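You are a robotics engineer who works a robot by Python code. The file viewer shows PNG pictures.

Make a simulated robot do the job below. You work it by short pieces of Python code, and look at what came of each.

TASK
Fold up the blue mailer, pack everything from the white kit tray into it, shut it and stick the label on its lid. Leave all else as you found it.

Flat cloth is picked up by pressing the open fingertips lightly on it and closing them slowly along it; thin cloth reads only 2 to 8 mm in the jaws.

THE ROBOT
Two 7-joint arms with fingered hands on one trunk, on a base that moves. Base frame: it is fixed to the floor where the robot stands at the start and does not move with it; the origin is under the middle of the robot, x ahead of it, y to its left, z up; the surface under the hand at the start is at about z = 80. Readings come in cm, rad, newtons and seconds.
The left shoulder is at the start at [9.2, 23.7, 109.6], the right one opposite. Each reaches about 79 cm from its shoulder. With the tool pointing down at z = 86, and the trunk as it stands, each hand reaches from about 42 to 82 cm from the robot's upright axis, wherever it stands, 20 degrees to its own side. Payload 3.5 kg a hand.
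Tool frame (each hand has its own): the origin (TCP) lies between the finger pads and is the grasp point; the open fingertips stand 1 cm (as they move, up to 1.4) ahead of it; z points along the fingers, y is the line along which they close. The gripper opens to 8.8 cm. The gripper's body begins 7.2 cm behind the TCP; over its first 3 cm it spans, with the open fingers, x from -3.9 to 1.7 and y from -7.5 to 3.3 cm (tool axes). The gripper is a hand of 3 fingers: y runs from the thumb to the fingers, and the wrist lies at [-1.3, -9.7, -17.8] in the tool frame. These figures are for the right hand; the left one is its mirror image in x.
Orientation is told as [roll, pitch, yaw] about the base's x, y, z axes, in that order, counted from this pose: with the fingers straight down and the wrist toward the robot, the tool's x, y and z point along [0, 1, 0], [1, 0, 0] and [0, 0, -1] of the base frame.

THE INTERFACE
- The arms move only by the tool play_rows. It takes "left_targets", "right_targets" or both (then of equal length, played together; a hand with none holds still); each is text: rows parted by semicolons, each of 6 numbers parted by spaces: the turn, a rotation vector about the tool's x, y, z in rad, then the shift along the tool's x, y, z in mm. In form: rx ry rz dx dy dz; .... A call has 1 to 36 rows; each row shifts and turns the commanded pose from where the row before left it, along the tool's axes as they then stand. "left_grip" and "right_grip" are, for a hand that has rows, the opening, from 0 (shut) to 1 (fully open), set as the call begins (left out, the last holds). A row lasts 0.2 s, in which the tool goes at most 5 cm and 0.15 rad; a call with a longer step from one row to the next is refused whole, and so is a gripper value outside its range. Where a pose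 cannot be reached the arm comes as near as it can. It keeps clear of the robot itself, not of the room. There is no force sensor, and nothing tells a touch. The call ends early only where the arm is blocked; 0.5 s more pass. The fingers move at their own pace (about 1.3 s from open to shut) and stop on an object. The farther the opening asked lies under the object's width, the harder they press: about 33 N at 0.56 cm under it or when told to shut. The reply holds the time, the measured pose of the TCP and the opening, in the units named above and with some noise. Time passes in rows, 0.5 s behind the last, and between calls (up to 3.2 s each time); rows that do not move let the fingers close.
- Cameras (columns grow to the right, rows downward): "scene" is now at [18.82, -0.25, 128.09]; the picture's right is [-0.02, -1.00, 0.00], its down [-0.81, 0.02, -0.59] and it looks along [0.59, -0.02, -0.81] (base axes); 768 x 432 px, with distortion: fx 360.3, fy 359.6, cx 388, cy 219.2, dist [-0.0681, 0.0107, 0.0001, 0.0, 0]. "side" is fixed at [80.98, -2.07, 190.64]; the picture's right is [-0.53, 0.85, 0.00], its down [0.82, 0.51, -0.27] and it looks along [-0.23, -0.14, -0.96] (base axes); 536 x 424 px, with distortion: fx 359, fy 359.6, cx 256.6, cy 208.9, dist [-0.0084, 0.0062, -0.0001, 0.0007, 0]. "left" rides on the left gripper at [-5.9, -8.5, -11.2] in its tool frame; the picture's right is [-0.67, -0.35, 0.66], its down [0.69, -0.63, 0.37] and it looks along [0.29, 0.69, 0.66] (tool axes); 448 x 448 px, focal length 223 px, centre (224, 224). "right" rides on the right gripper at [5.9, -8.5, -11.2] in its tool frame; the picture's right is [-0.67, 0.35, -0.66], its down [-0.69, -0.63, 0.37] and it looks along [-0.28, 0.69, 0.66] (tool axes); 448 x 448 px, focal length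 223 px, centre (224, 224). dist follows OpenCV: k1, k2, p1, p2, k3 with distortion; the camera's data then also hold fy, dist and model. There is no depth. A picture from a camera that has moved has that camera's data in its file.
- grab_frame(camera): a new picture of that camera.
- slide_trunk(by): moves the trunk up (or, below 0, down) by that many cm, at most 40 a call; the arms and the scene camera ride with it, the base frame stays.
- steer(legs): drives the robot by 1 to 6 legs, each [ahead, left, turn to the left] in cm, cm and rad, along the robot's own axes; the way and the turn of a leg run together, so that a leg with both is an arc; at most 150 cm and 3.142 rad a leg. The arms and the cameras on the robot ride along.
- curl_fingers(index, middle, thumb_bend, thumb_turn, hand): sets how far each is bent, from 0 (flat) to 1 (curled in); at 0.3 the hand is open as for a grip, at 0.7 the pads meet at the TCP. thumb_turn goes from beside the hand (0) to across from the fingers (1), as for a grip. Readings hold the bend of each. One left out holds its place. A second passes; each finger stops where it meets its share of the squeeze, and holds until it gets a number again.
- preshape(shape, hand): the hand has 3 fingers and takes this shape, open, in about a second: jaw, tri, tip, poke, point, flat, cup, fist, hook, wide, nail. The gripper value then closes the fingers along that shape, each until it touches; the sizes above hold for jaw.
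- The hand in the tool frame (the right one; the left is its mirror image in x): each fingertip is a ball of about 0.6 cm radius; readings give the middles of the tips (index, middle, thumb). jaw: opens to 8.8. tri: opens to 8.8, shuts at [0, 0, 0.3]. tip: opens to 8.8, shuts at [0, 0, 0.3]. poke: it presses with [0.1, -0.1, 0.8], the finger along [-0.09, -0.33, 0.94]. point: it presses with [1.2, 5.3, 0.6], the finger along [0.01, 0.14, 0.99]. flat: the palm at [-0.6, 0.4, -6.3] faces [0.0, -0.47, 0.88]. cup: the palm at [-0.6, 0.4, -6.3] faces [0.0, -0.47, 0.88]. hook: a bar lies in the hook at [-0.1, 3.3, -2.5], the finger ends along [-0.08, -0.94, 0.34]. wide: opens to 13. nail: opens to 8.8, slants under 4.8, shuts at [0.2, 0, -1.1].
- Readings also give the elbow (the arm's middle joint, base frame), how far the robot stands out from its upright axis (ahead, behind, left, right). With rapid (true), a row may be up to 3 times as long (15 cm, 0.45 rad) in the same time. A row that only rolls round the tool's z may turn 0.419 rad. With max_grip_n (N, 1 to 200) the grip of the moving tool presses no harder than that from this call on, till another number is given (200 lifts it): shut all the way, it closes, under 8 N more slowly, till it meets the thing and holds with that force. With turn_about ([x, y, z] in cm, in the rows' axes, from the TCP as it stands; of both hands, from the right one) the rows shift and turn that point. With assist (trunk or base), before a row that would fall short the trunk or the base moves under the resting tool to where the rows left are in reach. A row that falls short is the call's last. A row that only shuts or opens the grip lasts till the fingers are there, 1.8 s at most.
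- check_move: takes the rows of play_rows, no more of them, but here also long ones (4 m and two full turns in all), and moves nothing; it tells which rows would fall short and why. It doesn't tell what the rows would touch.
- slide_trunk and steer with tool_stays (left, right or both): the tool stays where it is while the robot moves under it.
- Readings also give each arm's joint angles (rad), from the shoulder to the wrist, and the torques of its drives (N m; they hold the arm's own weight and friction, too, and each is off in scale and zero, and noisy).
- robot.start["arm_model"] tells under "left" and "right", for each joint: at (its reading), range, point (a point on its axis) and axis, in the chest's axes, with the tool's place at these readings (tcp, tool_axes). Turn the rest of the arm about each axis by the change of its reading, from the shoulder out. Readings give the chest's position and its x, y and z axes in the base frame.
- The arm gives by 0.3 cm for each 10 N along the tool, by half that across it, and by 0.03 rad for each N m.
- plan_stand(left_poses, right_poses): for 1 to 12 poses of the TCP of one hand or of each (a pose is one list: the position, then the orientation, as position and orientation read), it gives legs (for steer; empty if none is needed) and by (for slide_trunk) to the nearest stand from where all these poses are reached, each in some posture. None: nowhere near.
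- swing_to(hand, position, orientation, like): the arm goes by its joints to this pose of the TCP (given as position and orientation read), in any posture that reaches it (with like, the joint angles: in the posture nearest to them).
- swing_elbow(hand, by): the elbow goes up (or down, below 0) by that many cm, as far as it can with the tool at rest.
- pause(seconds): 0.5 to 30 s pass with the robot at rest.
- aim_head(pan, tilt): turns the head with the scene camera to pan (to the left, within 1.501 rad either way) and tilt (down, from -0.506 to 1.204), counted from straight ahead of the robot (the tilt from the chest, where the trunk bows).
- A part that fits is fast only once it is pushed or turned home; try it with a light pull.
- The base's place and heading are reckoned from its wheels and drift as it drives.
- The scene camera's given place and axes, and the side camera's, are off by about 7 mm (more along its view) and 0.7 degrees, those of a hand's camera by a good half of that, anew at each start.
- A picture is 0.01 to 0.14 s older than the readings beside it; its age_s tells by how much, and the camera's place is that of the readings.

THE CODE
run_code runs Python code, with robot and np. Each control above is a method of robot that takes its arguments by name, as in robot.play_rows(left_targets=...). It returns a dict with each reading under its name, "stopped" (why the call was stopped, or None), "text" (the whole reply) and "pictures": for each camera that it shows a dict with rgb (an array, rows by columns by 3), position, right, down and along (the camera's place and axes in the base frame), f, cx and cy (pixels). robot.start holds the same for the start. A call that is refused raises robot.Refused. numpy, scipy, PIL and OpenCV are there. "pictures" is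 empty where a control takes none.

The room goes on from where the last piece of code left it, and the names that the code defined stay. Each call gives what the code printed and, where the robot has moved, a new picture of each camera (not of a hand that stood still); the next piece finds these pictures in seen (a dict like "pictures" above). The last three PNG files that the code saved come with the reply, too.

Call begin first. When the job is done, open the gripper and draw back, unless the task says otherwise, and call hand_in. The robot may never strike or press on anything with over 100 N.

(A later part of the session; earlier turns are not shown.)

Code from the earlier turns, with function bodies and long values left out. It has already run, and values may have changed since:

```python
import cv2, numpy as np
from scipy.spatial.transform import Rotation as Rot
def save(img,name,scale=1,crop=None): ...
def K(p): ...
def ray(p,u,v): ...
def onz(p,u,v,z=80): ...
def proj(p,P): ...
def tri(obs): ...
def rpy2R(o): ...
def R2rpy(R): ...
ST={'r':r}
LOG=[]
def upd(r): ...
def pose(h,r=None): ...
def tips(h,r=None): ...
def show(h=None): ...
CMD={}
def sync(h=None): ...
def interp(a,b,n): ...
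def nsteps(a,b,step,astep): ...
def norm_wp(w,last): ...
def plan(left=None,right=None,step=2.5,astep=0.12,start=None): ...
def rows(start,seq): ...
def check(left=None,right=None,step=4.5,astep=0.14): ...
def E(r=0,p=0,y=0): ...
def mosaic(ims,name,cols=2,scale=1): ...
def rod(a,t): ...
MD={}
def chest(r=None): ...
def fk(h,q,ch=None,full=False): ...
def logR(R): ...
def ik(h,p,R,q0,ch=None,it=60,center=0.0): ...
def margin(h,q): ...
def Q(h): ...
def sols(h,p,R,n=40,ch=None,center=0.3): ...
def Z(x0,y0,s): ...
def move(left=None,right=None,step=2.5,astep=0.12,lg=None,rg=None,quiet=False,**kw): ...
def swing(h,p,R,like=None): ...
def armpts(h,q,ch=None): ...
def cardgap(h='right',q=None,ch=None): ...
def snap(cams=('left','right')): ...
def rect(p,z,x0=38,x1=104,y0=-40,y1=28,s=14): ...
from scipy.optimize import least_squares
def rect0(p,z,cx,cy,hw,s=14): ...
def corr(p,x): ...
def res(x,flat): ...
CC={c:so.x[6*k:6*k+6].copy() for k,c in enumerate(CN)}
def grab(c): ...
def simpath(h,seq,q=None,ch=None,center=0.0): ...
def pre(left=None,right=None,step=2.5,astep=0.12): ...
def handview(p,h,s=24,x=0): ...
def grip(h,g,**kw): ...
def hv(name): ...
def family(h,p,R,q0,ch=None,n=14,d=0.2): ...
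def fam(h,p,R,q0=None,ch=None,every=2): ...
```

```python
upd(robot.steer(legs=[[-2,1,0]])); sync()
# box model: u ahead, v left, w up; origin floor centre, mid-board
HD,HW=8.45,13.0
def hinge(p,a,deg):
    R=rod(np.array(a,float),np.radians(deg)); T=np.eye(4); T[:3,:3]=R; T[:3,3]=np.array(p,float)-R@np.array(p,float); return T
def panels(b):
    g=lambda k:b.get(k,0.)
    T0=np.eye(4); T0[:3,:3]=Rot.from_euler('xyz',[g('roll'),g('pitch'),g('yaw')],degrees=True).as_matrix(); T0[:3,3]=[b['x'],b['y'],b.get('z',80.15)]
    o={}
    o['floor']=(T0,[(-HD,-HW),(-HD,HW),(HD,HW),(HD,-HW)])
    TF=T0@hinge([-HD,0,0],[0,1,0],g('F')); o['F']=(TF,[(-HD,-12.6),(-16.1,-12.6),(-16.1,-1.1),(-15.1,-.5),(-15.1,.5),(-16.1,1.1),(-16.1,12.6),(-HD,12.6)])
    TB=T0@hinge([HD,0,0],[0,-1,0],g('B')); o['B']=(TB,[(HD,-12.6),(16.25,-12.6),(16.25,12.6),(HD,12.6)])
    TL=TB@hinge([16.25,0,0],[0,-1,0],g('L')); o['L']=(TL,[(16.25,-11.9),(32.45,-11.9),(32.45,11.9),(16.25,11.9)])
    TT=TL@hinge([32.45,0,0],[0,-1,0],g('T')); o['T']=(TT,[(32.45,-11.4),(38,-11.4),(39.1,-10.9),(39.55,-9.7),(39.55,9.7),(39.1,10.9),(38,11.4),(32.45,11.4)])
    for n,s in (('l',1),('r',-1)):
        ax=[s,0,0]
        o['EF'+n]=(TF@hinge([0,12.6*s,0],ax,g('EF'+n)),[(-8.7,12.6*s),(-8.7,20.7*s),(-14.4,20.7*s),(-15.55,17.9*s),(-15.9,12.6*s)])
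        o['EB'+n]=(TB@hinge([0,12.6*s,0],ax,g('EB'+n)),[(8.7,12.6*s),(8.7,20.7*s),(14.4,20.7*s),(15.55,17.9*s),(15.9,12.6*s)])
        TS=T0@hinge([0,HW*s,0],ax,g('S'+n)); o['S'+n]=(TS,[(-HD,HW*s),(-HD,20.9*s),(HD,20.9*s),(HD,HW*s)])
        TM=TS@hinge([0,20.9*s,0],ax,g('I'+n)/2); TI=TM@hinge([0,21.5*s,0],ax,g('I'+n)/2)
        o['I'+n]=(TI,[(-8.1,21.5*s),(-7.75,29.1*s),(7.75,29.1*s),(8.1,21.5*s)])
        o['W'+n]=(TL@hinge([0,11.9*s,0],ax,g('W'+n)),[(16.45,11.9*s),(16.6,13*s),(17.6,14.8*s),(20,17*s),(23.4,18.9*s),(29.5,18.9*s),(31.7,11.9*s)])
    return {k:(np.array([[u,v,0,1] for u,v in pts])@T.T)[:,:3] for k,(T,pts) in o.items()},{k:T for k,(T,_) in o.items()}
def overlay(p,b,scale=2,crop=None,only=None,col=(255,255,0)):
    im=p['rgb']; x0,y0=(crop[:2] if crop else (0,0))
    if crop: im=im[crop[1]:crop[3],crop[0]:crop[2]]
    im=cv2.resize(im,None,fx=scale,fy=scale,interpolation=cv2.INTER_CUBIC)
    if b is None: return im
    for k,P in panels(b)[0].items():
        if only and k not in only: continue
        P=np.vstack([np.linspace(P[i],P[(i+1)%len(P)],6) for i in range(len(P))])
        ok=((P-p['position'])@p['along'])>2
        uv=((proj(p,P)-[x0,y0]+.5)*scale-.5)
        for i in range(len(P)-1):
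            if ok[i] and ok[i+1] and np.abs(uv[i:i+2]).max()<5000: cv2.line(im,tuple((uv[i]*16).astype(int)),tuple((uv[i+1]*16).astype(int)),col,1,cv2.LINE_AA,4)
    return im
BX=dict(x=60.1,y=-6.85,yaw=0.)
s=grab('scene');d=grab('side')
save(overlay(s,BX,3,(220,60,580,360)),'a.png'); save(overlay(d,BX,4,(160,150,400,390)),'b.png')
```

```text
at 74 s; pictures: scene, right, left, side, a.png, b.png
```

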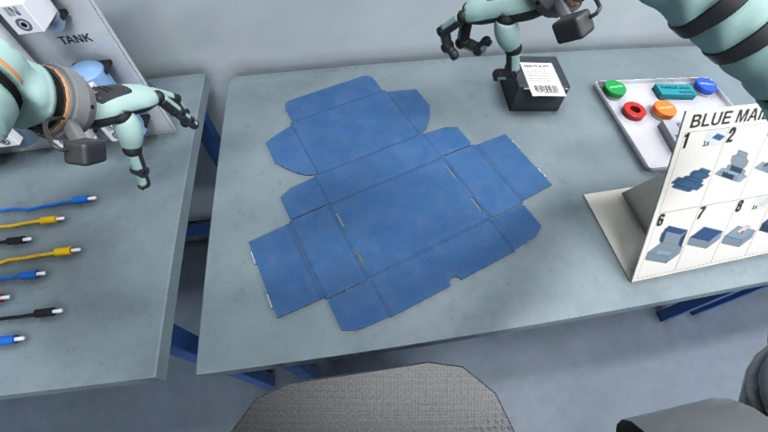

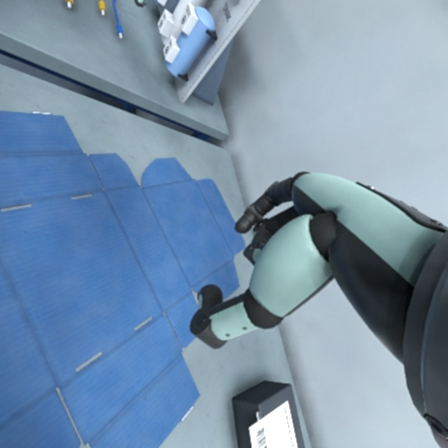

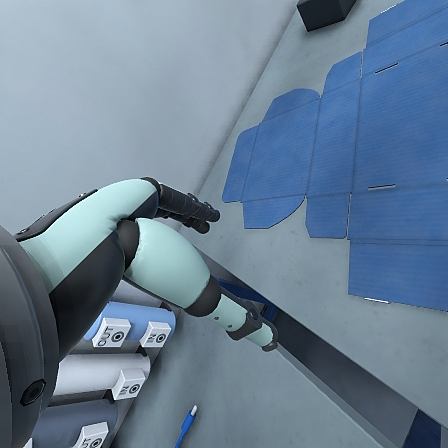

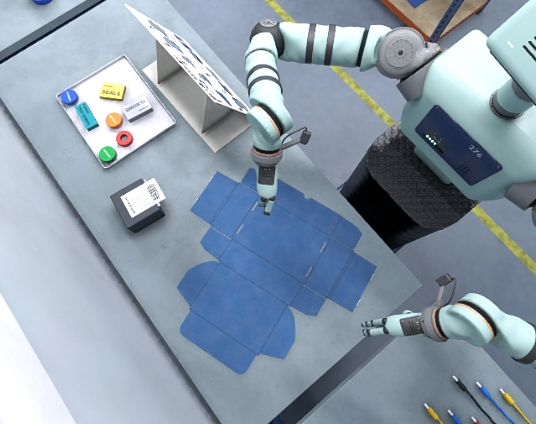

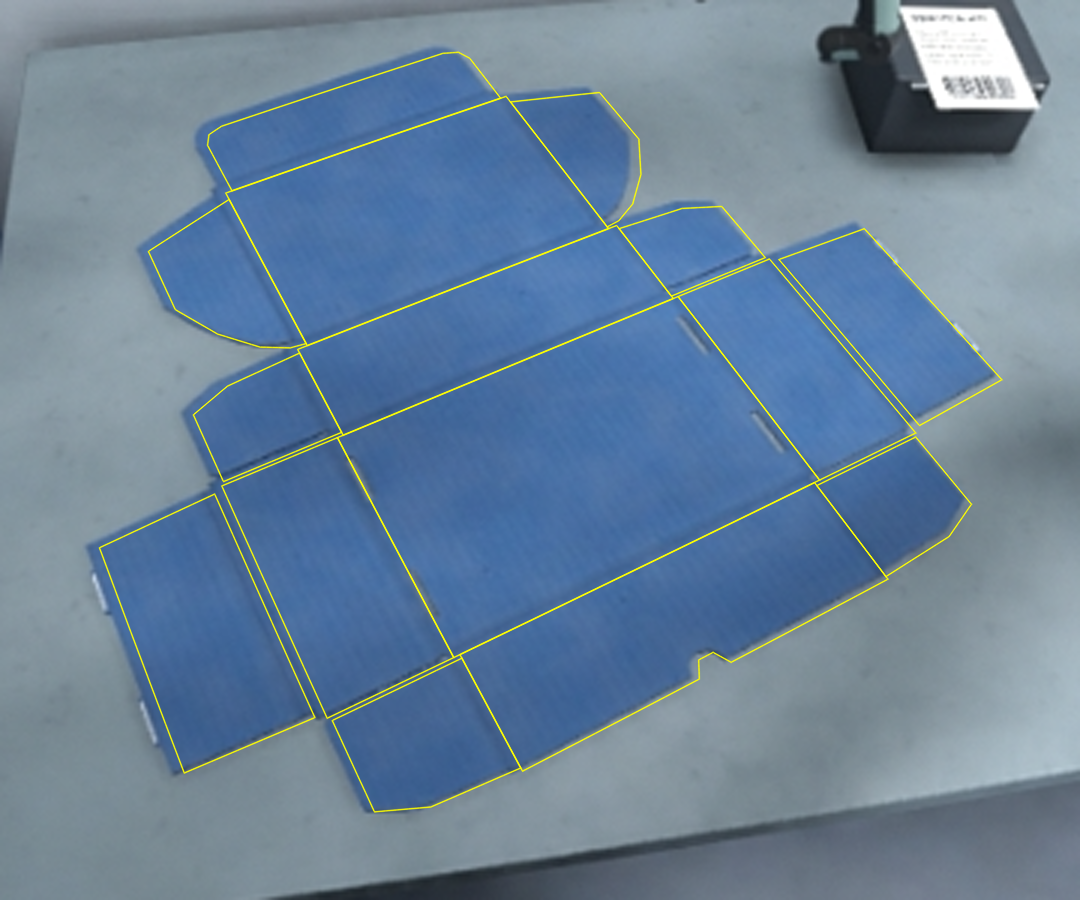

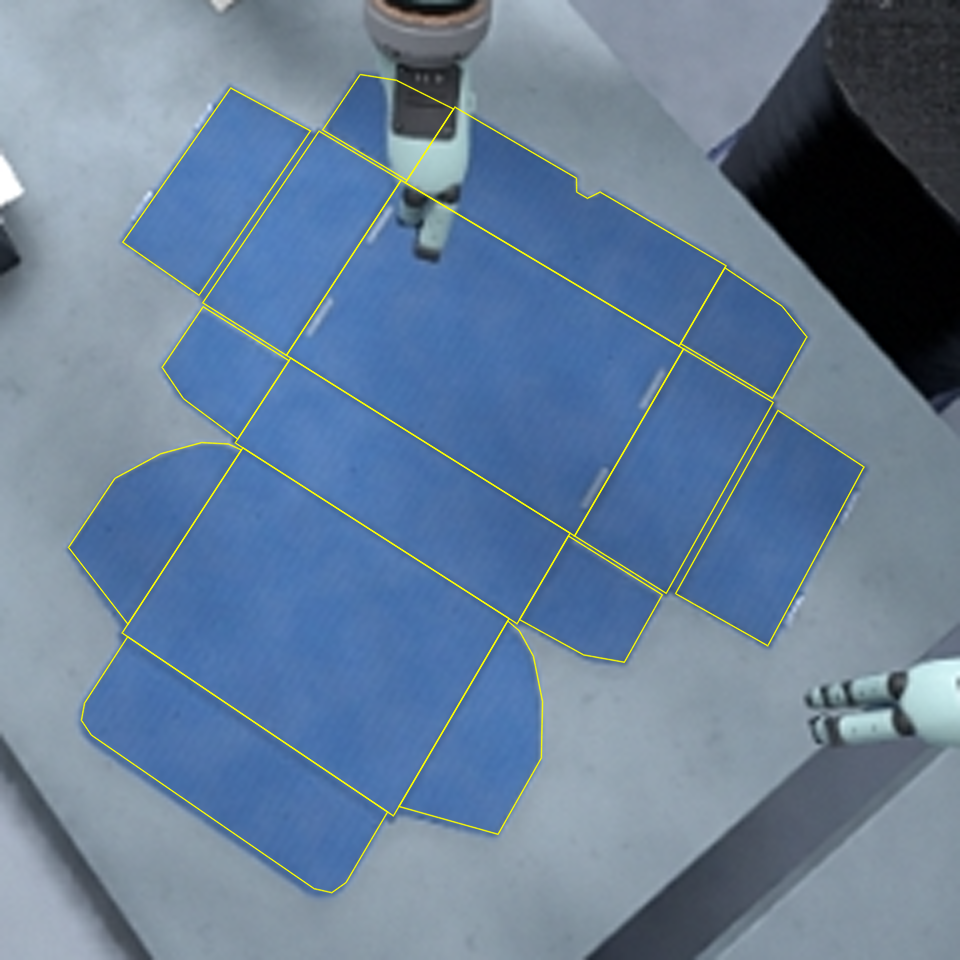

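```python
from scipy.ndimage import map_coordinates
def blueness(p):
    if '_b' not in p:
        im=p['rgb'].astype(np.float32); p['_b']=cv2.GaussianBlur((im[...,2]-im[...,0])/(im.sum(2)+30),(0,0),0.6)
    return p['_b']
def esamples(b,dz=0.0):
    Ps,Ts=panels(b); out=[]
    for k,P in Ps.items():
        for i in range(len(P)):
            L=np.linalg.norm(P[(i+1)%len(P)]-P[i]); n=int(L/1.2)
            for t in (np.arange(n)+.5)/max(n,1): out.append((k,i,t))
    return out
def epoints(b,S):
    Ps,Ts=panels(b)
    A=np.array([Ps[k][i] for k,i,t in S]);B=np.array([Ps[k][(i+1)%len(Ps[k])] for k,i,t in S]);t=np.array([s[2] for s in S])[:,None]
    return A+(B-A)*t,(B-A)
def silmask(p,b,sc=2):
    H,W=p['rgb'].shape[:2]; m=np.zeros((H*sc,W*sc),np.uint8)
    for k,P in panels(b)[0].items():
        P=np.vstack([np.linspace(P[i],P[(i+1)%len(P)],4) for i in range(len(P))])
        P=P[((P-p['position'])@p['along'])>2]
        if len(P)>2: cv2.fillPoly(m,[np.clip((proj(p,P)+.5)*sc,-9000,9000).astype(np.int32)],1)
    return cv2.morphologyEx(m,cv2.MORPH_CLOSE,np.ones((7,7),np.uint8))
def match(p,b,rad):
    S=esamples(b); X,D=epoints(b,S); uv=proj(p,X); d=proj(p,X+D*0.01)-uv; d/=np.linalg.norm(d,axis=1)[:,None]+1e-9; n=np.stack([d[:,1],-d[:,0]],1)
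    m=silmask(p,b); H,W=p['rgb'].shape[:2]; bl=blueness(p); res=[]
    ok=(((X-p['position'])@p['along'])>3)&(uv[:,0]>rad+4)&(uv[:,0]<W-rad-4)&(uv[:,1]>rad+4)&(uv[:,1]<H-rad-4)
    ts=np.arange(-rad-2,rad+2.01,0.25)
    for i in np.where(ok)[0]:
        a=[m[int((uv[i,1]+s*3*n[i,1]+.5)*2),int((uv[i,0]+s*3*n[i,0]+.5)*2)] for s in (1,-1)]
        if a[0]==a[1]: continue
        nn=n[i] if a[1] else -n[i]
        pr=map_coordinates(bl,[uv[i,1]+ts*nn[1],uv[i,0]+ts*nn[0]],order=1)
        g=pr[:-12]-pr[12:]; j=np.argmax(g*(1-0.3*np.abs(ts[6:-6])/rad))
        if g[j]<0.07 or j in(0,len(g)-1): continue
        mid=(pr[j]+pr[j+12])/2; seg=pr[j:j+13]; k=np.argmax(seg<mid); tt=ts[j+k-1]+0.25*(seg[k-1]-mid)/(seg[k-1]-seg[k]+1e-9)
        res.append((S[i],uv[i]+tt*nn,nn))
    return res
def fit(ps,b,keys=('x','y','yaw'),rads=(12,8,5,3,3),verbose=True):
    b=dict(b)
    for rad in rads:
        M=[match(p,b,rad) for p in ps]; b0=np.array([b.get(k,80.15 if k=='z' else 0.) for k in keys])
        def f(x):
            bb=dict(b,**dict(zip(keys,x))); r=[(x-b0)*0.02]
            for p,m in zip(ps,M):
                if m: r.append(((proj(p,epoints(bb,[a[0] for a in m])[0])-np.array([a[1] for a in m]))*np.array([a[2] for a in m])).sum(1))
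            return np.concatenate(r)
        so=least_squares(f,b0,loss='cauchy',f_scale=max(0.7,rad/5),max_nfev=12); b.update(dict(zip(keys,map(float,so.x))))
    if verbose: print({k:round(v,2) for k,v in b.items()},'n',[len(m) for m in M],'med',np.median(np.abs(so.fun)).round(2))
    return b
s=grab('scene');d=grab('side');l=grab('left');r_=grab('right')
for ps in ([s],[l],[r_],[d]): fit(ps,BX)
BX=fit([s,l,r_],BX)
def reside(d,bd,b):
    # shift the side camera so that it agrees with the robot's drifted frame
    Rz=Rot.from_euler('z',b['yaw']-bd['yaw'],degrees=True).as_matrix(); T=np.eye(4);T[:3,:3]=Rz;T[:3,3]=np.array([b['x'],b['y'],0])-Rz@[bd['x'],bd['y'],0]
    ST['Tside']=T@ST.get('Tside',np.eye(4))
def grab(c):
    p=corr(robot.grab_frame(camera=c)['pictures'][c],CC[c]); p['cam']=c; p['st']=LOG[-1]
    if c=='side' and 'Tside' in ST:
        T=ST['Tside']; p['position']=T[:3,:3]@p['position']+T[:3,3]
        for k in('right','down','along'): p[k]=T[:3,:3]@p[k]
    return p
reside(d,fit([d],BX),BX); fit([grab('side')],BX)
fam('right',[46,-10,81],E(0,-5,0),[1.2,1.1,-1.6,2.2,0.6,-1.4,2])
fam('left',[62,0,81],E(0,0,-90),[1.2,.6,-1.2,1.2,1.9,-1.1,-0.5])
```

```text
{'x': 60.53, 'y': -6.35, 'yaw': 0.32} n [169] med 0.71
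{'x': 60.81, 'y': -6.38, 'yaw': 0.38} n [108] med 0.53
{'x': 60.69, 'y': -6.33, 'yaw': 0.33} n [101] med 0.21
{'x': 60.23, 'y': -6.81, 'yaw': -0.03} n [163] med 0.47
{'x': 60.72, 'y': -6.36, 'yaw': 0.34} n [169, 110, 100] med 0.52
{'x': 60.23, 'y': -6.81, 'yaw': -0.03} n [163] med 0.47
{'x': 60.72, 'y': -6.36, 'yaw': 0.33} n [163] med 0.46
right [46, -10, 81] [ 0. -5.  0.]
    [-0.21  0.37 -0.23  2.26  0.66 -1.34  0.41] mg 0.25 card 20.0 [  6. -11.  92.]
    [-0.14  0.61 -0.37  2.26  0.61 -1.25  0.67] mg 0.25 card 19.2 [  7. -18.  95.]
    [-0.03  0.83 -0.54  2.27  0.54 -1.18  0.92] mg 0.24 card 17.8 [  8. -23.  98.]
    [ 0.11  1.   -0.74  2.28  0.47 -1.13  1.17] mg 0.23 card 16.5 [ 11. -28. 102.]
    [ 0.29  1.12 -0.97  2.29  0.39 -1.1   1.4 ] mg 0.23 card 15.5 [ 14. -30. 105.]
    [ 0.5   1.2  -1.22  2.29  0.32 -1.09  1.6 ] mg 0.22 card 14.7 [ 17. -32. 109.]
    [ 0.72  1.23 -1.48  2.3   0.25 -1.1   1.8 ] mg 0.22 card 14.0 [ 21. -33. 111.]
    [ 0.94  1.23 -1.74  2.3   0.19 -1.11  1.99] mg 0.22 card 13.5 [ 24. -33. 114.]
    [ 1.16  1.18 -2.    2.29  0.13 -1.14  2.19] mg 0.22 card 12.9 [ 27. -32. 117.]
    [ 1.36  1.09 -2.24  2.28  0.09 -1.18  2.41] mg 0.23 card 12.5 [ 31. -31. 119.]
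    [ 1.52  0.95 -2.46  2.28  0.07 -1.24  2.66] mg 0.11 card 13.2 [ 36. -28. 121.]
left [62, 0, 81] [  0.   0. -90.]
    [ 0.51 -0.4   0.02  1.37  0.71 -1.73 -0.47] mg 0.00 card 41.8 [39. 25. 95.]
    [ 0.52 -0.26 -0.15  1.38  0.84 -1.68 -0.35] mg 0.14 card 41.8 [41. 28. 94.]
    [ 0.58 -0.07 -0.38  1.38  1.   -1.56 -0.2 ] mg 0.34 card 41.8 [45. 32. 94.]
    [ 0.68  0.12 -0.62  1.39  1.13 -1.39 -0.08] mg 0.52 card 41.8 [49. 35. 96.]
    [ 0.81  0.27 -0.87  1.39  1.23 -1.2   0.02] mg 0.67 card 41.8 [54. 37. 99.]
    [ 0.97  0.38 -1.12  1.4   1.31 -0.99  0.1 ] mg 0.78 card 41.8 [ 57.  38. 103.]
    [ 1.14  0.44 -1.38  1.4   1.38 -0.77  0.17] mg 0.84 card 41.8 [ 60.  37. 107.]
    [ 1.32  0.45 -1.64  1.4   1.43 -0.55  0.23] mg 0.86 card 41.8 [ 61.  35. 112.]
    [ 1.5   0.42 -1.9   1.4   1.47 -0.32  0.3 ] mg 0.66 card 41.8 [ 62.  32. 116.]
    [ 1.66  0.33 -2.14  1.4   1.47 -0.09  0.41] mg 0.42 card 41.8 [ 61.  29. 120.]
    [ 1.7   0.3  -2.22  1.4   1.27 -0.03  0.64] mg 0.35 card 41.8 [ 61.  28. 121.]
    [ 1.71  0.29 -2.23  1.39  0.99 -0.01  0.92] mg 0.34 card 41.8 [ 60.  28. 121.]
    [ 1.72  0.29 -2.23  1.39  0.71 -0.01  1.21] mg 0.33 card 41.8 [ 60.  28. 121.]
    [ 1.72  0.29 -2.24  1.39  0.43 -0.01  1.49] mg 0.33 card 41.8 [ 60.  28. 121.]
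at 74 s; pictures: none, as the robot has not moved
```

```python
def bp(u,v,z,b=None):
    b=b or BX; a=np.radians(b['yaw']); return np.array([b['x']+u*np.cos(a)-v*np.sin(a),b['y']+u*np.sin(a)+v*np.cos(a),z])
def inb(P,b=None):
    b=b or BX; a=np.radians(b['yaw']); P=np.array(P,float); x=P[...,0]-b['x']; y=P[...,1]-b['y']
    return np.stack([x*np.cos(a)+y*np.sin(a),-x*np.sin(a)+y*np.cos(a),P[...,2]],-1)
def bE(r=0,p=0,y=0): return E(r,p,y+BX['yaw'])
def TQ(h): return np.array(ST['r'][h+'_joint torques'])
def wrench(h,dt):
    a,Ra,P,Ax=fk(h,Q(h),None,True); Jv=np.cross(Ax,a-P)/100
    return np.linalg.lstsq(Jv,-dt,rcond=None)[0]
def probe(h,d,n,stop=None):
    t0=TQ(h)
    for i in range(n):
        move(**{h:[CMD[h][0]+np.array(d,float)]},quiet=True)
        p,R=pose(h); e=p-CMD[h][0]
        print('cmd',CMD[h][0],'err',e,'tipz',tips(h)[:,2],'F',wrench(h,TQ(h)-t0).round(1))
        if stop and stop(e): break
move(left=[(bp(2,6,95),bE(0,0,-90))],right=[(bp(-13,-6,97),bE(0,-5,0))],lg=0.5,step=3.5)
move(left=[bp(2,6,82)],right=[bp(-15,-6,86)])
show()
probe('left',[0,0,-0.15],7,lambda e:e[2]>0.45)
```

```text
left at [62.91 -0.31 94.8 ] err [ 0.23  0.04 -0.2 ] rot err [ 0.2 -0.1  0.1] w 4.47 elb [62.36, 38.17, 112.69] mg 0.88
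right at [ 48.28 -12.82  96.8 ] err [ 0.53 -0.38 -0.2 ] rot err [-0.   0.4  0.1] w 4.78 elb [16.66, -19.06, 93.75] mg 0.00
left at [62.78 -0.32 81.83] err [ 0.1   0.03 -0.17] rot err [0.2 0.  0.1] w 4.47 elb [59.38, 37.67, 105.45] mg 0.83
right at [ 45.94 -12.7   85.78] err [ 0.19 -0.25 -0.22] rot err [-0.2  0.   0.2] w 4.78 elb [8.03, -12.06, 92.08] mg 0.14
left pos [62.78 -0.32 81.83] rpy [  0.    0.2 -89.6] w 4.47 jaw [0.5, 0.5, 0.49, 1.0] 
   q [1.065, 0.424, -1.229, 1.405, 1.365, -0.904, 0.141] elb [59.38, 37.67, 105.45] 
   tips [[62.38, -3.15, 81.43], [63.67, -3.17, 81.49], [62.68, 2.53, 81.62]]
right pos [ 45.94 -12.7   85.78] rpy [-0.2 -5.   0.5] w 4.78 nail [0.55, 0.93, 0.38, 1.0] 
   q [-0.155, 0.368, -0.077, 2.37, 0.876, -1.58, 0.442] elb [8.03, -12.06, 92.08] 
   tips [[48.86, -12.67, 87.16], [45.32, -13.38, 89.66], [42.77, -12.72, 86.61]]
t 79.0 base [20.23, 20.36, -0.334] chest [20.2, 20.13, 120.15]
cmd [62.68 -0.35 81.85] err [ 0.09  0.05 -0.13] tipz [81.32 81.38 81.51] F [-0.7  1.4  0.7]
cmd [62.68 -0.35 81.7 ] err [ 0.21 -0.03 -0.3 ] tipz [81.   81.06 81.19] F [-1.1  3.1  2.3]
cmd [62.68 -0.35 81.55] err [ 0.13 -0.02 -0.22] tipz [80.93 80.99 81.12] F [-0.5  1.5  1.2]
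cmd [62.68 -0.35 81.4 ] err [ 0.19 -0.1   0.01] tipz [81.04 81.07 81.2 ] F [-0.5  2.4  4.9]
cmd [62.68 -0.35 81.25] err [ 0.15 -0.12  0.15] tipz [81.14 81.07 81.18] F [-0.5  2.9  7. ]
cmd [62.68 -0.35 81.1 ] err [ 0.05 -0.05  0.21] tipz [80.98 80.98 80.99] F [-0.2  1.6  8.9]
cmd [62.68 -0.35 80.95] err [-0.   -0.04  0.36] tipz [81.03 80.99 80.99] F [-0.9  2.2 13.9]
at 84 s; pictures: scene, right, left, side
```

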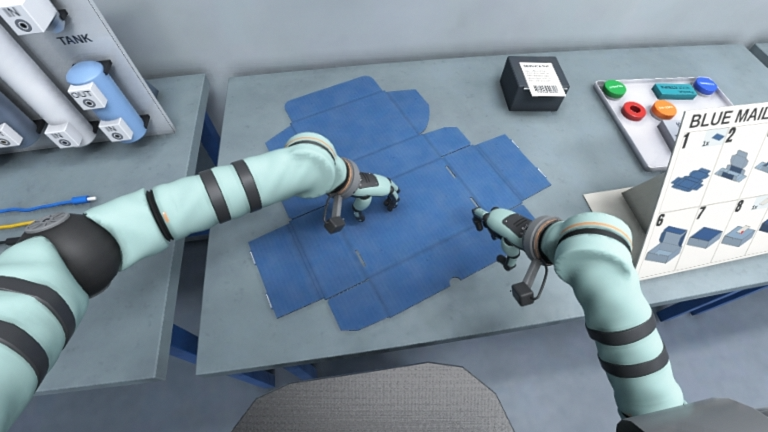

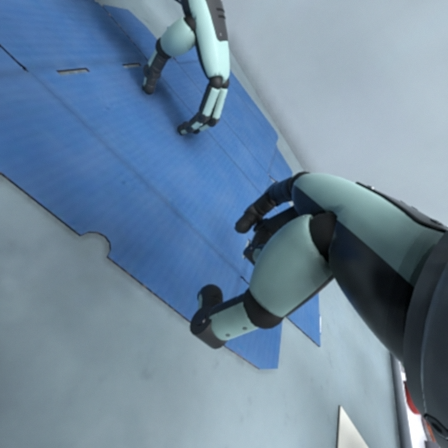

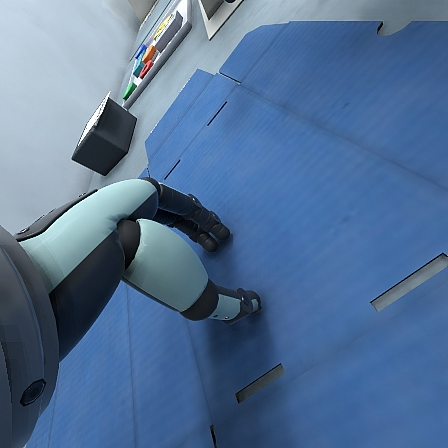

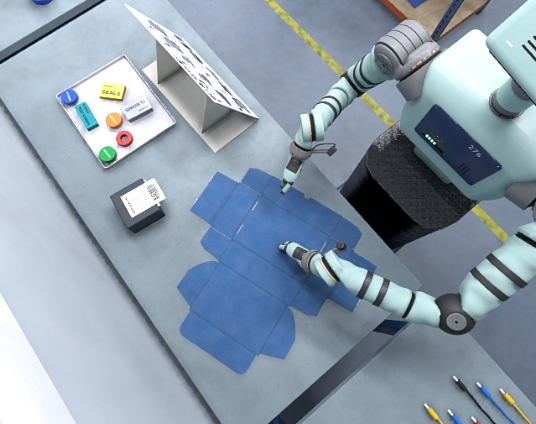

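```python
move(left=[CMD['left'][0]+[0,0,0.12]])
upd(robot.curl_fingers(index=0.1,hand='right')); print(ST['r']['right_fingertips'],ST['r']['right_bend'])
def tipT(h,i): return np.array(ST['r'][h+'_fingertips'][i])
def at(h,P,R,i=2,t=None):
    t=tipT(h,i) if t is None else np.array(t); return (np.array(P,float)-R@t,R)
Rr=bE(0,-3,0)
move(right=[at('right',bp(-17.6,-6,81.5),Rr)])
probe('right',[0,0,-0.15],8,lambda e:tips('right')[2,2]-(CMD['right'][0]+CMD['right'][1]@tipT('right',2))[2]>0.12)
show('right')
save(grab('right'),'a.png',4,(130,220,330,400))
```

```text
left at [62.7  -0.43 81.29] err [ 0.02 -0.08  0.22] rot err [-0.4 -0.2  0.1] w 4.2 elb [58.95, 37.02, 105.25] mg 0.82
[[0.66, 3.96, -0.71], [-0.69, -0.29, -3.92], [0.01, -3.09, -1.1]] [0.43, 0.93, 0.38, 1.0]
right at [ 46.35 -12.62  80.4 ] err [ 0.05 -0.17 -0.16] rot err [-0.1 -0.   0.1] w 6.27 elb [7.72, -11.36, 91.71] mg 0.31
cmd [ 46.3  -12.45  80.41] err [ 0.13 -0.37 -0.05] tipz [80.99 84.26 81.29] F [-1.8 -0.5  0.5]
cmd [ 46.3  -12.45  80.26] err [ 0.07 -0.11 -0.03] tipz [81.03 84.13 81.16] F [-0.   0.4 -0.1]
cmd [ 46.3  -12.45  80.11] err [ 0.13 -0.26  0.07] tipz [81.09 84.08 81.11] F [-3.5 -0.7  2.8]
cmd [ 46.3  -12.45  79.96] err [ 0.08 -0.3   0.05] tipz [81.17 83.91 80.94] F [-2.2 -0.1  1.9]
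cmd [ 46.3  -12.45  79.81] err [ 0.12 -0.19 -0.07] tipz [81.23 83.64 80.71] F [-3.9 -1.   6.1]
cmd [ 46.3  -12.45  79.66] err [ 0.08 -0.18  0.06] tipz [81.21 83.62 80.69] F [-3.1  0.   7.5]
cmd [ 46.3  -12.45  79.51] err [ 0.09 -0.19  0.2 ] tipz [81.18 83.61 80.69] F [-4.9  0.3 11.6]
right pos [ 46.39 -12.64  79.71] rpy [-0.2 -2.8  0.5] w 8.71 fingers [0.1, 0.93, 0.38, 1.0] 
   q [-0.18, 0.346, -0.14, 2.187, 0.749, -1.368, 0.314] elb [7.73, -11.26, 91.62] 
   tips [[53.51, -11.77, 81.18], [45.91, -13.32, 83.61], [43.31, -12.66, 80.69]]
t 91.6 base [20.23, 20.36, -0.334] chest [20.0, 20.24, 120.17]
at 92 s; pictures: scene, right, side, a.png
```

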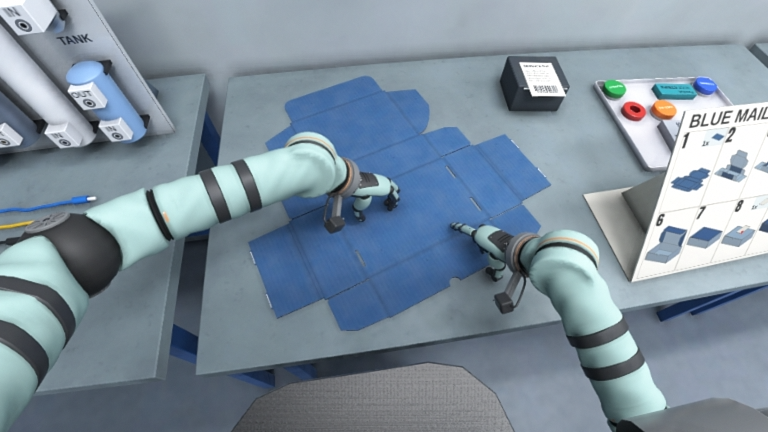

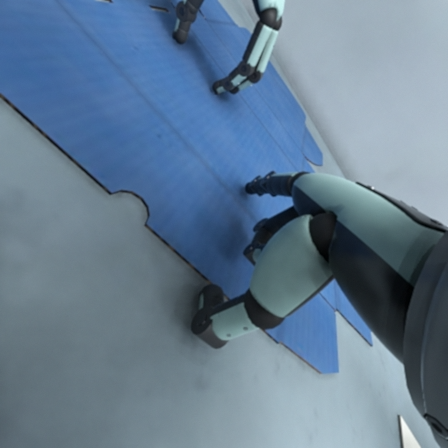

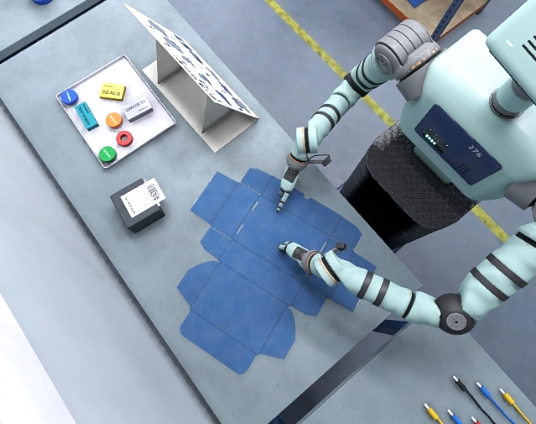

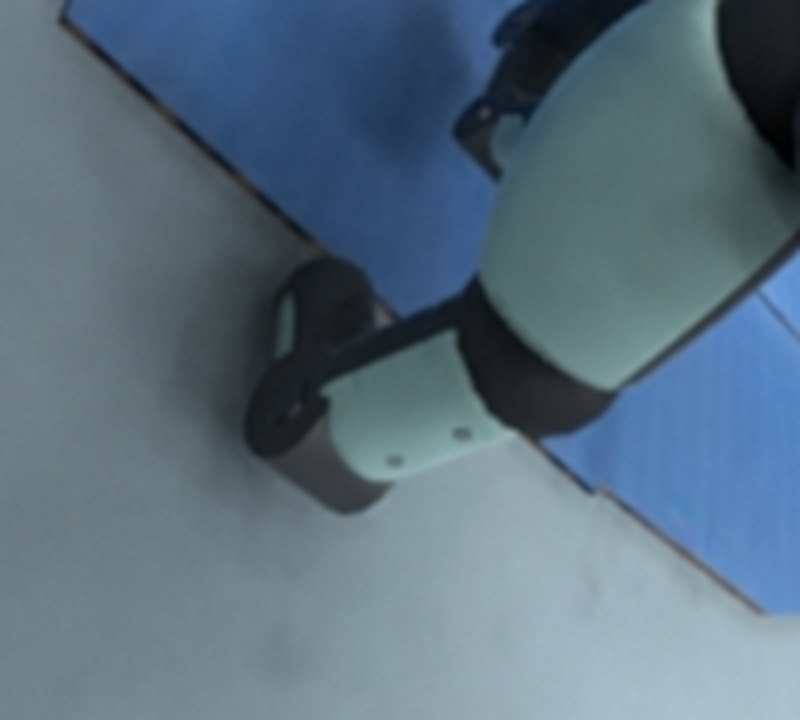

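```python
move(right=[CMD['right'][0]+[0,0,0.25]])
upd(robot.curl_fingers(index=0.0,hand='right')); print(ST['r']['right_fingertips'])
ims=[];t0=TQ('right');tl=TQ('left')
for i in range(6):
    move(right=[CMD['right'][0]+[0.25,0,0]],quiet=True)
    print(inb(tips('right')[2]),tipT('right',2),'err',pose('right')[0]-CMD['right'][0],'F',wrench('right',TQ('right')-t0).round(1),'FL',wrench('left',TQ('left')-tl).round(1))
    ims.append(overlay(grab('right'),None,3,(100,180,300,380)))
mosaic(ims,'a.png',3)
```

```text
right at [ 46.4  -12.66  79.72] err [ 0.1  -0.21 -0.04] rot err [-0.2  0.1  0.1] w 8.71 elb [7.82, -11.09, 91.6] mg 0.33
[[0.89, 8.07, -2.03], [-0.69, -0.29, -3.92], [0.0, -3.03, -1.13]]
[-17.5   -6.16  80.7 ] [ 0.02 -3.1  -1.14] err [-0.14 -0.17 -0.04] F [-3.6  0.1  1.3] FL [-0.4 -0.8 -1.1]
[-17.1   -6.26  80.73] [ 0.02 -3.1  -1.14] err [ 0.01 -0.27 -0.01] F [-4.9 -0.6  1.9] FL [ 0.4 -2.5 -1.7]
[-16.9   -6.15  80.69] [ 0.02 -3.1  -1.14] err [-0.04 -0.15 -0.06] F [-6.3 -0.2  1.6] FL [ 0.4 -1.2 -1. ]
[-16.77  -6.36  80.8 ] [-0.07 -3.16 -1.12] err [-0.11 -0.27  0.08] F [-7.   0.5  2.2] FL [ 1.1 -1.7 -1.9]
[-16.67  -6.35  80.79] [-0.07 -3.16 -1.12] err [-0.26 -0.26  0.06] F [-8.3 -0.9  4. ] FL [ 2.1 -2.4 -3.2]
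[-16.34  -6.26  80.71] [-0.08 -3.17 -1.09] err [-0.17 -0.15  0.01] F [-10.   -0.5   4.6] FL [ 3.2 -3.  -2.5]
at 97 s; pictures: scene, right, side, a.png
```

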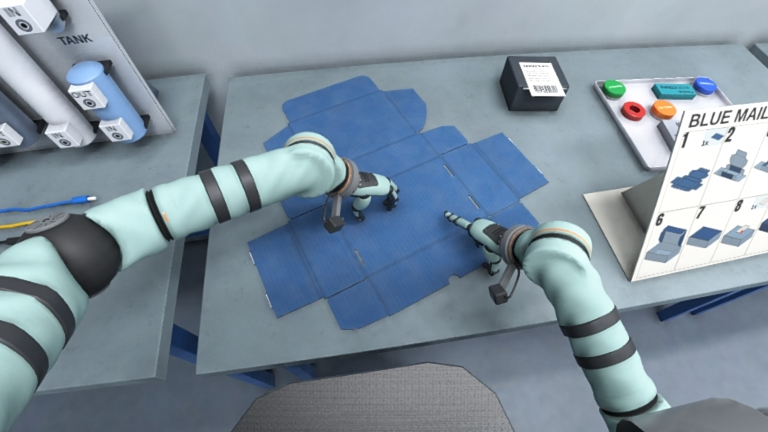

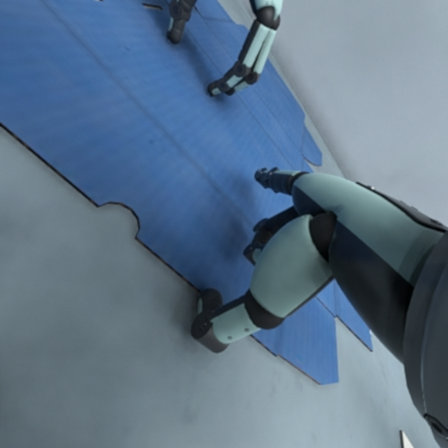

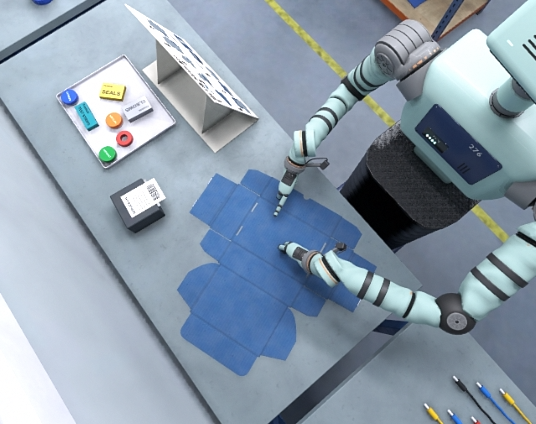

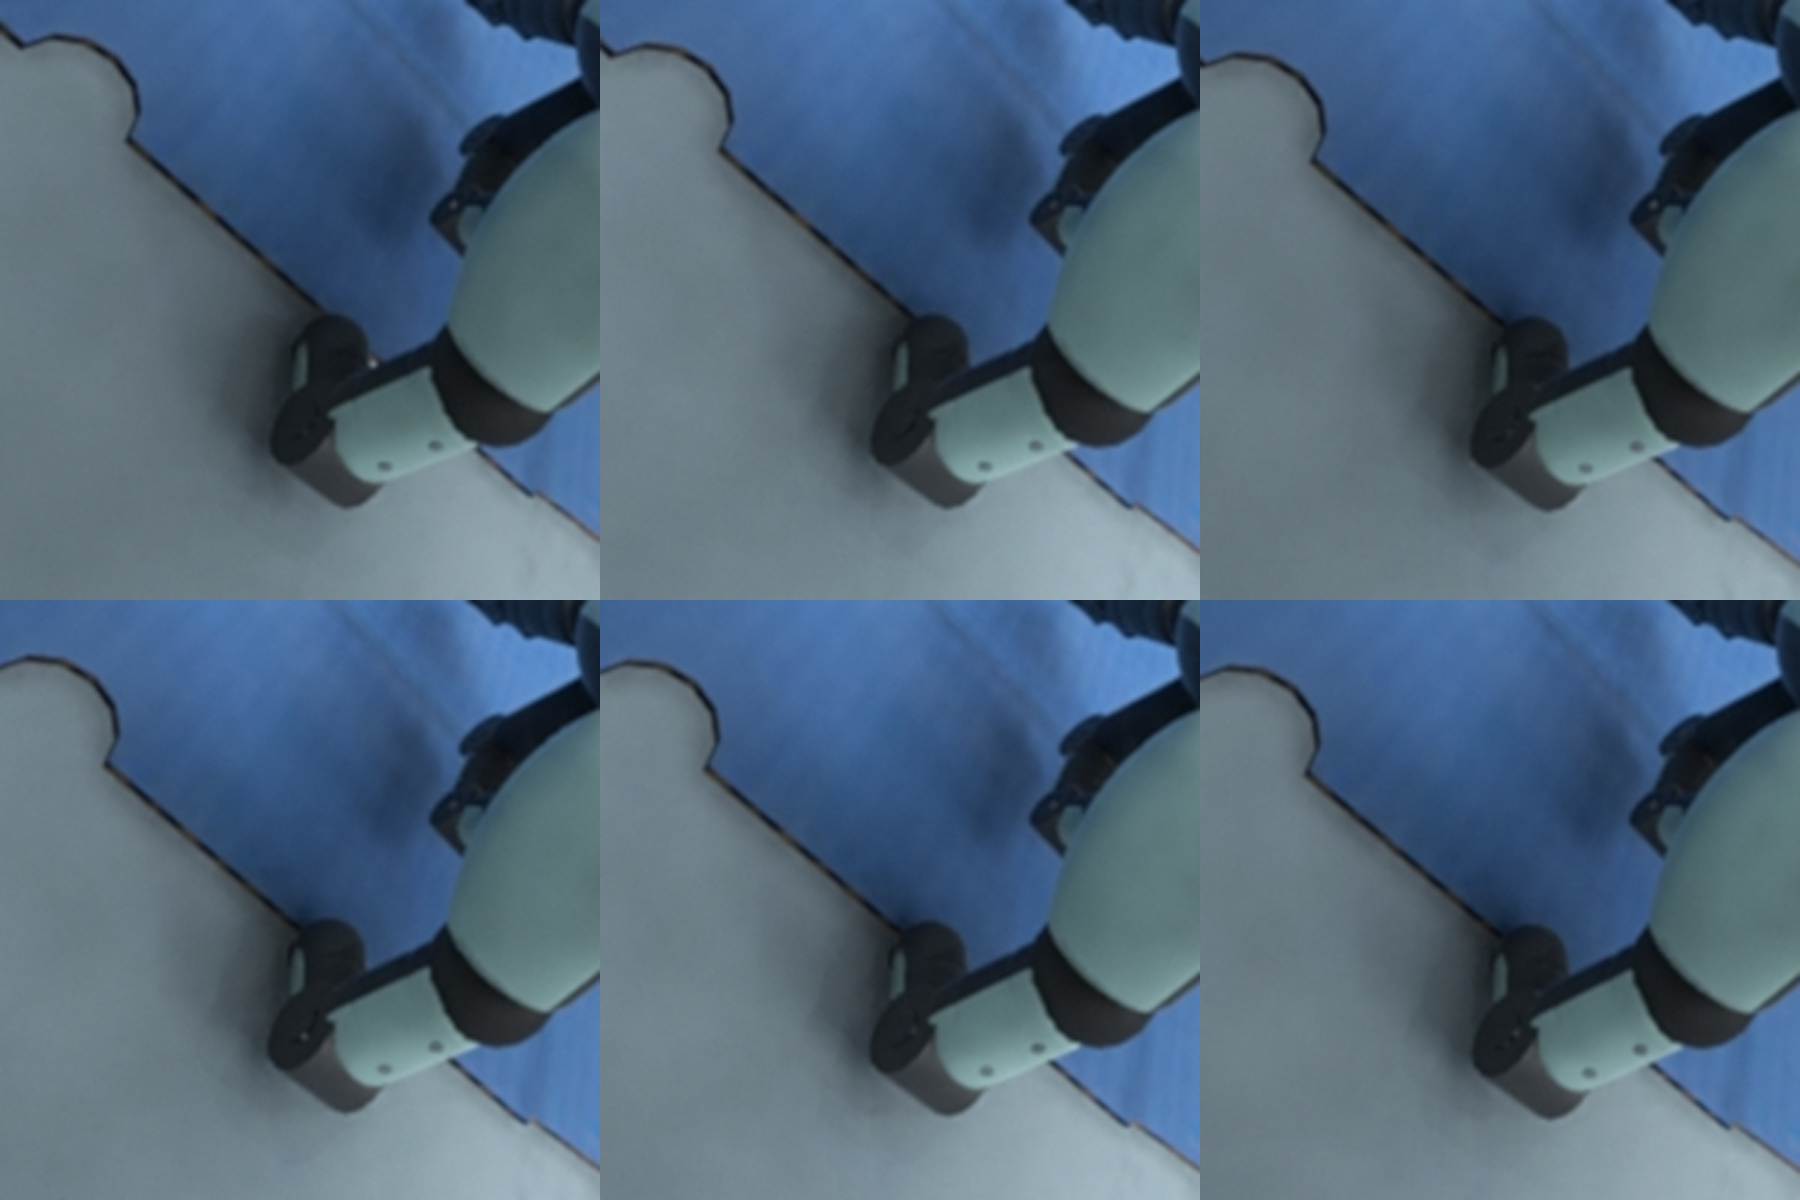

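```python
ims=[]
for i in range(6):
    move(right=[CMD['right'][0]+[0.04+0.025*i,0,0.3]],quiet=True)
    print(inb(tips('right')[2]),tipT('right',2),'err',pose('right')[0]-CMD['right'][0],'F',wrench('right',TQ('right')-t0).round(1),'FL',wrench('left',TQ('left')-tl).round(1))
    ims.append(overlay(grab('right'),None,2,(50,130,350,430)))
mosaic(ims,'a.png',3)
```

```text
[-16.26  -6.29  80.84] [ 0.02 -3.21 -1.1 ] err [-0.09 -0.29 -0.16] F [-6.  -0.5 -0.8] FL [ 0.7  1.6 -0.1]
[-16.19  -6.23  81.16] [ 0.02 -3.21 -1.1 ] err [-0.07 -0.23 -0.13] F [-4.  -0.8 -4. ] FL [ 1.8 -1.9 -1.5]
[-16.14  -6.29  81.45] [ 0.02 -3.21 -1.1 ] err [-0.11 -0.29 -0.14] F [-1.6 -0.4 -5.5] FL [ 0.7 -0.6 -0.6]
[-15.76  -6.16  81.72] [ 0.01 -3.19 -1.14] err [ 0.13 -0.14 -0.21] F [-0.   0.7 -5. ] FL [ 0.3 -0.2  0.3]
[-15.75  -6.18  82.05] [ 0.01 -3.19 -1.14] err [ 0.   -0.16 -0.18] F [-3.1  0.5 -3.1] FL [ 1.2 -3.7 -2.7]
[-15.55  -6.2   82.33] [ 0.01 -3.19 -1.14] err [ 0.04 -0.18 -0.2 ] F [-1.4  0.3 -3.8] FL [ 0.9 -2.4 -1.5]
at 101 s; pictures: scene, right, side, a.png
```

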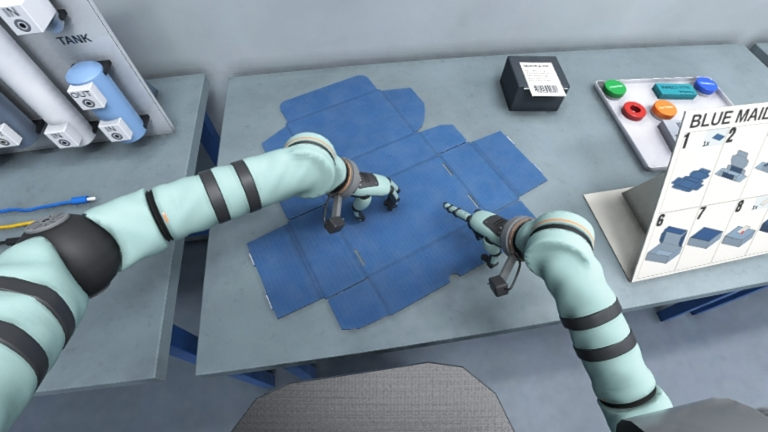

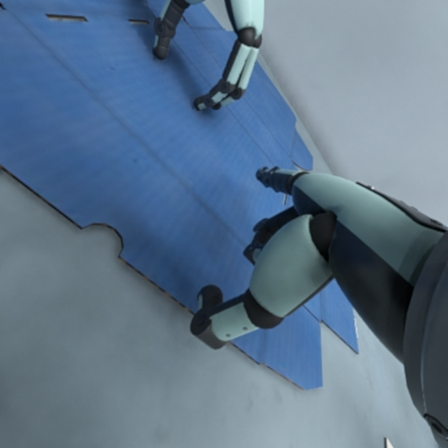

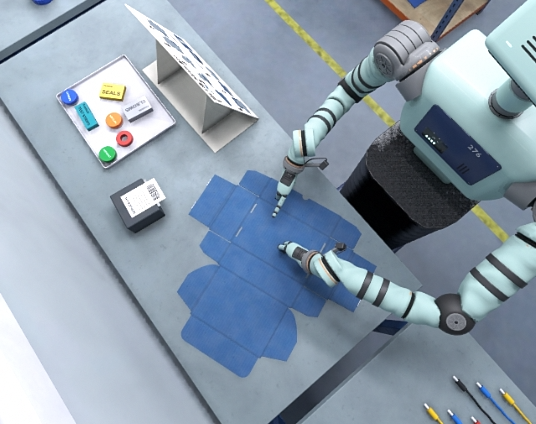

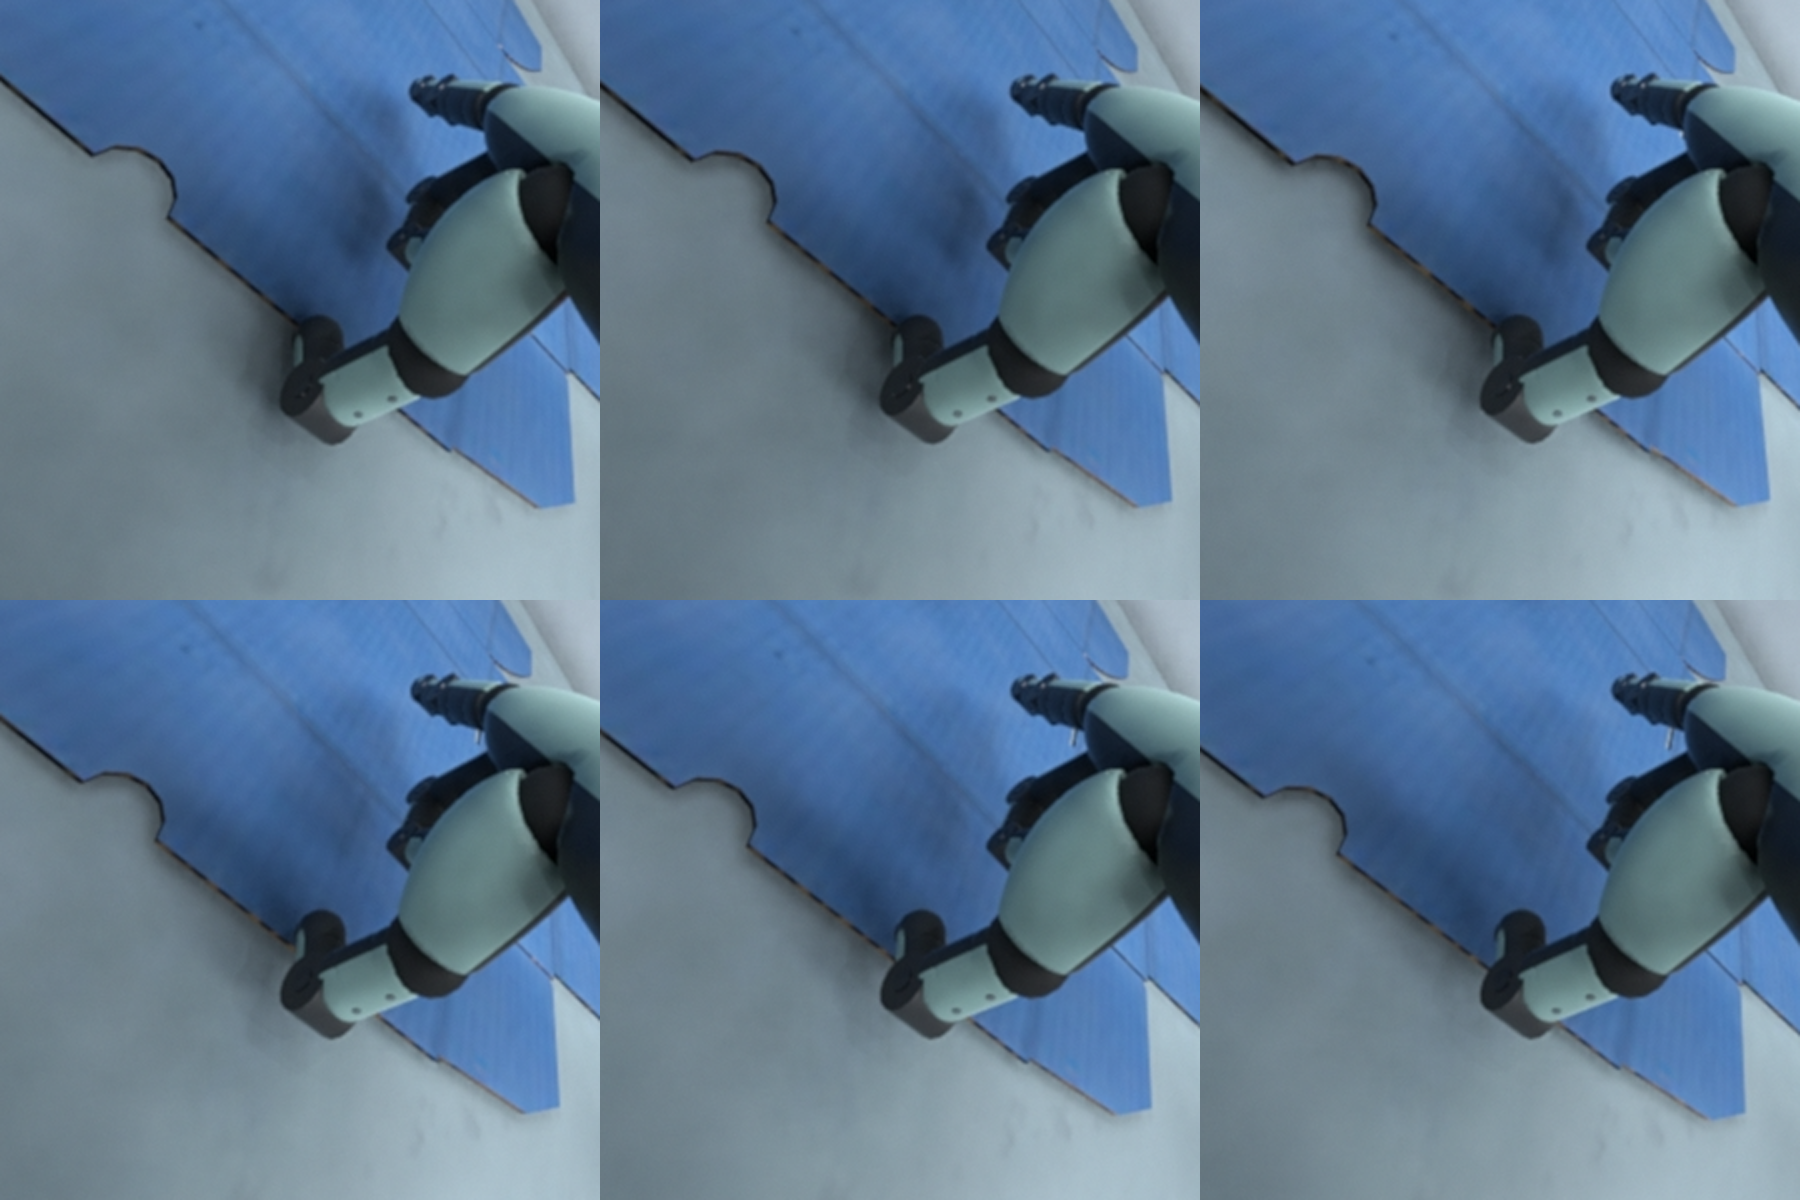

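```python
def look(cams=('scene','side','left','right')): return [grab(c) for c in cams]
V=look()
BX=fit(V,BX); BX=fit(V,BX,('x','y','yaw','F'),(5,3,3))
save(overlay(V[3],BX,3,only=['F','floor','EFr','EFl']),'a.png'); save(overlay(V[2],BX,3,only=['F','floor','EFr','EFl']),'b.png')
```

```text
{'x': 61.22, 'y': -6.34, 'yaw': 1.85} n [144, 156, 33, 77] med 0.66
{'x': 61.12, 'y': -6.34, 'yaw': 1.82, 'F': 2.24} n [143, 155, 44, 81] med 0.69
at 101 s; pictures: a.png, b.png
```

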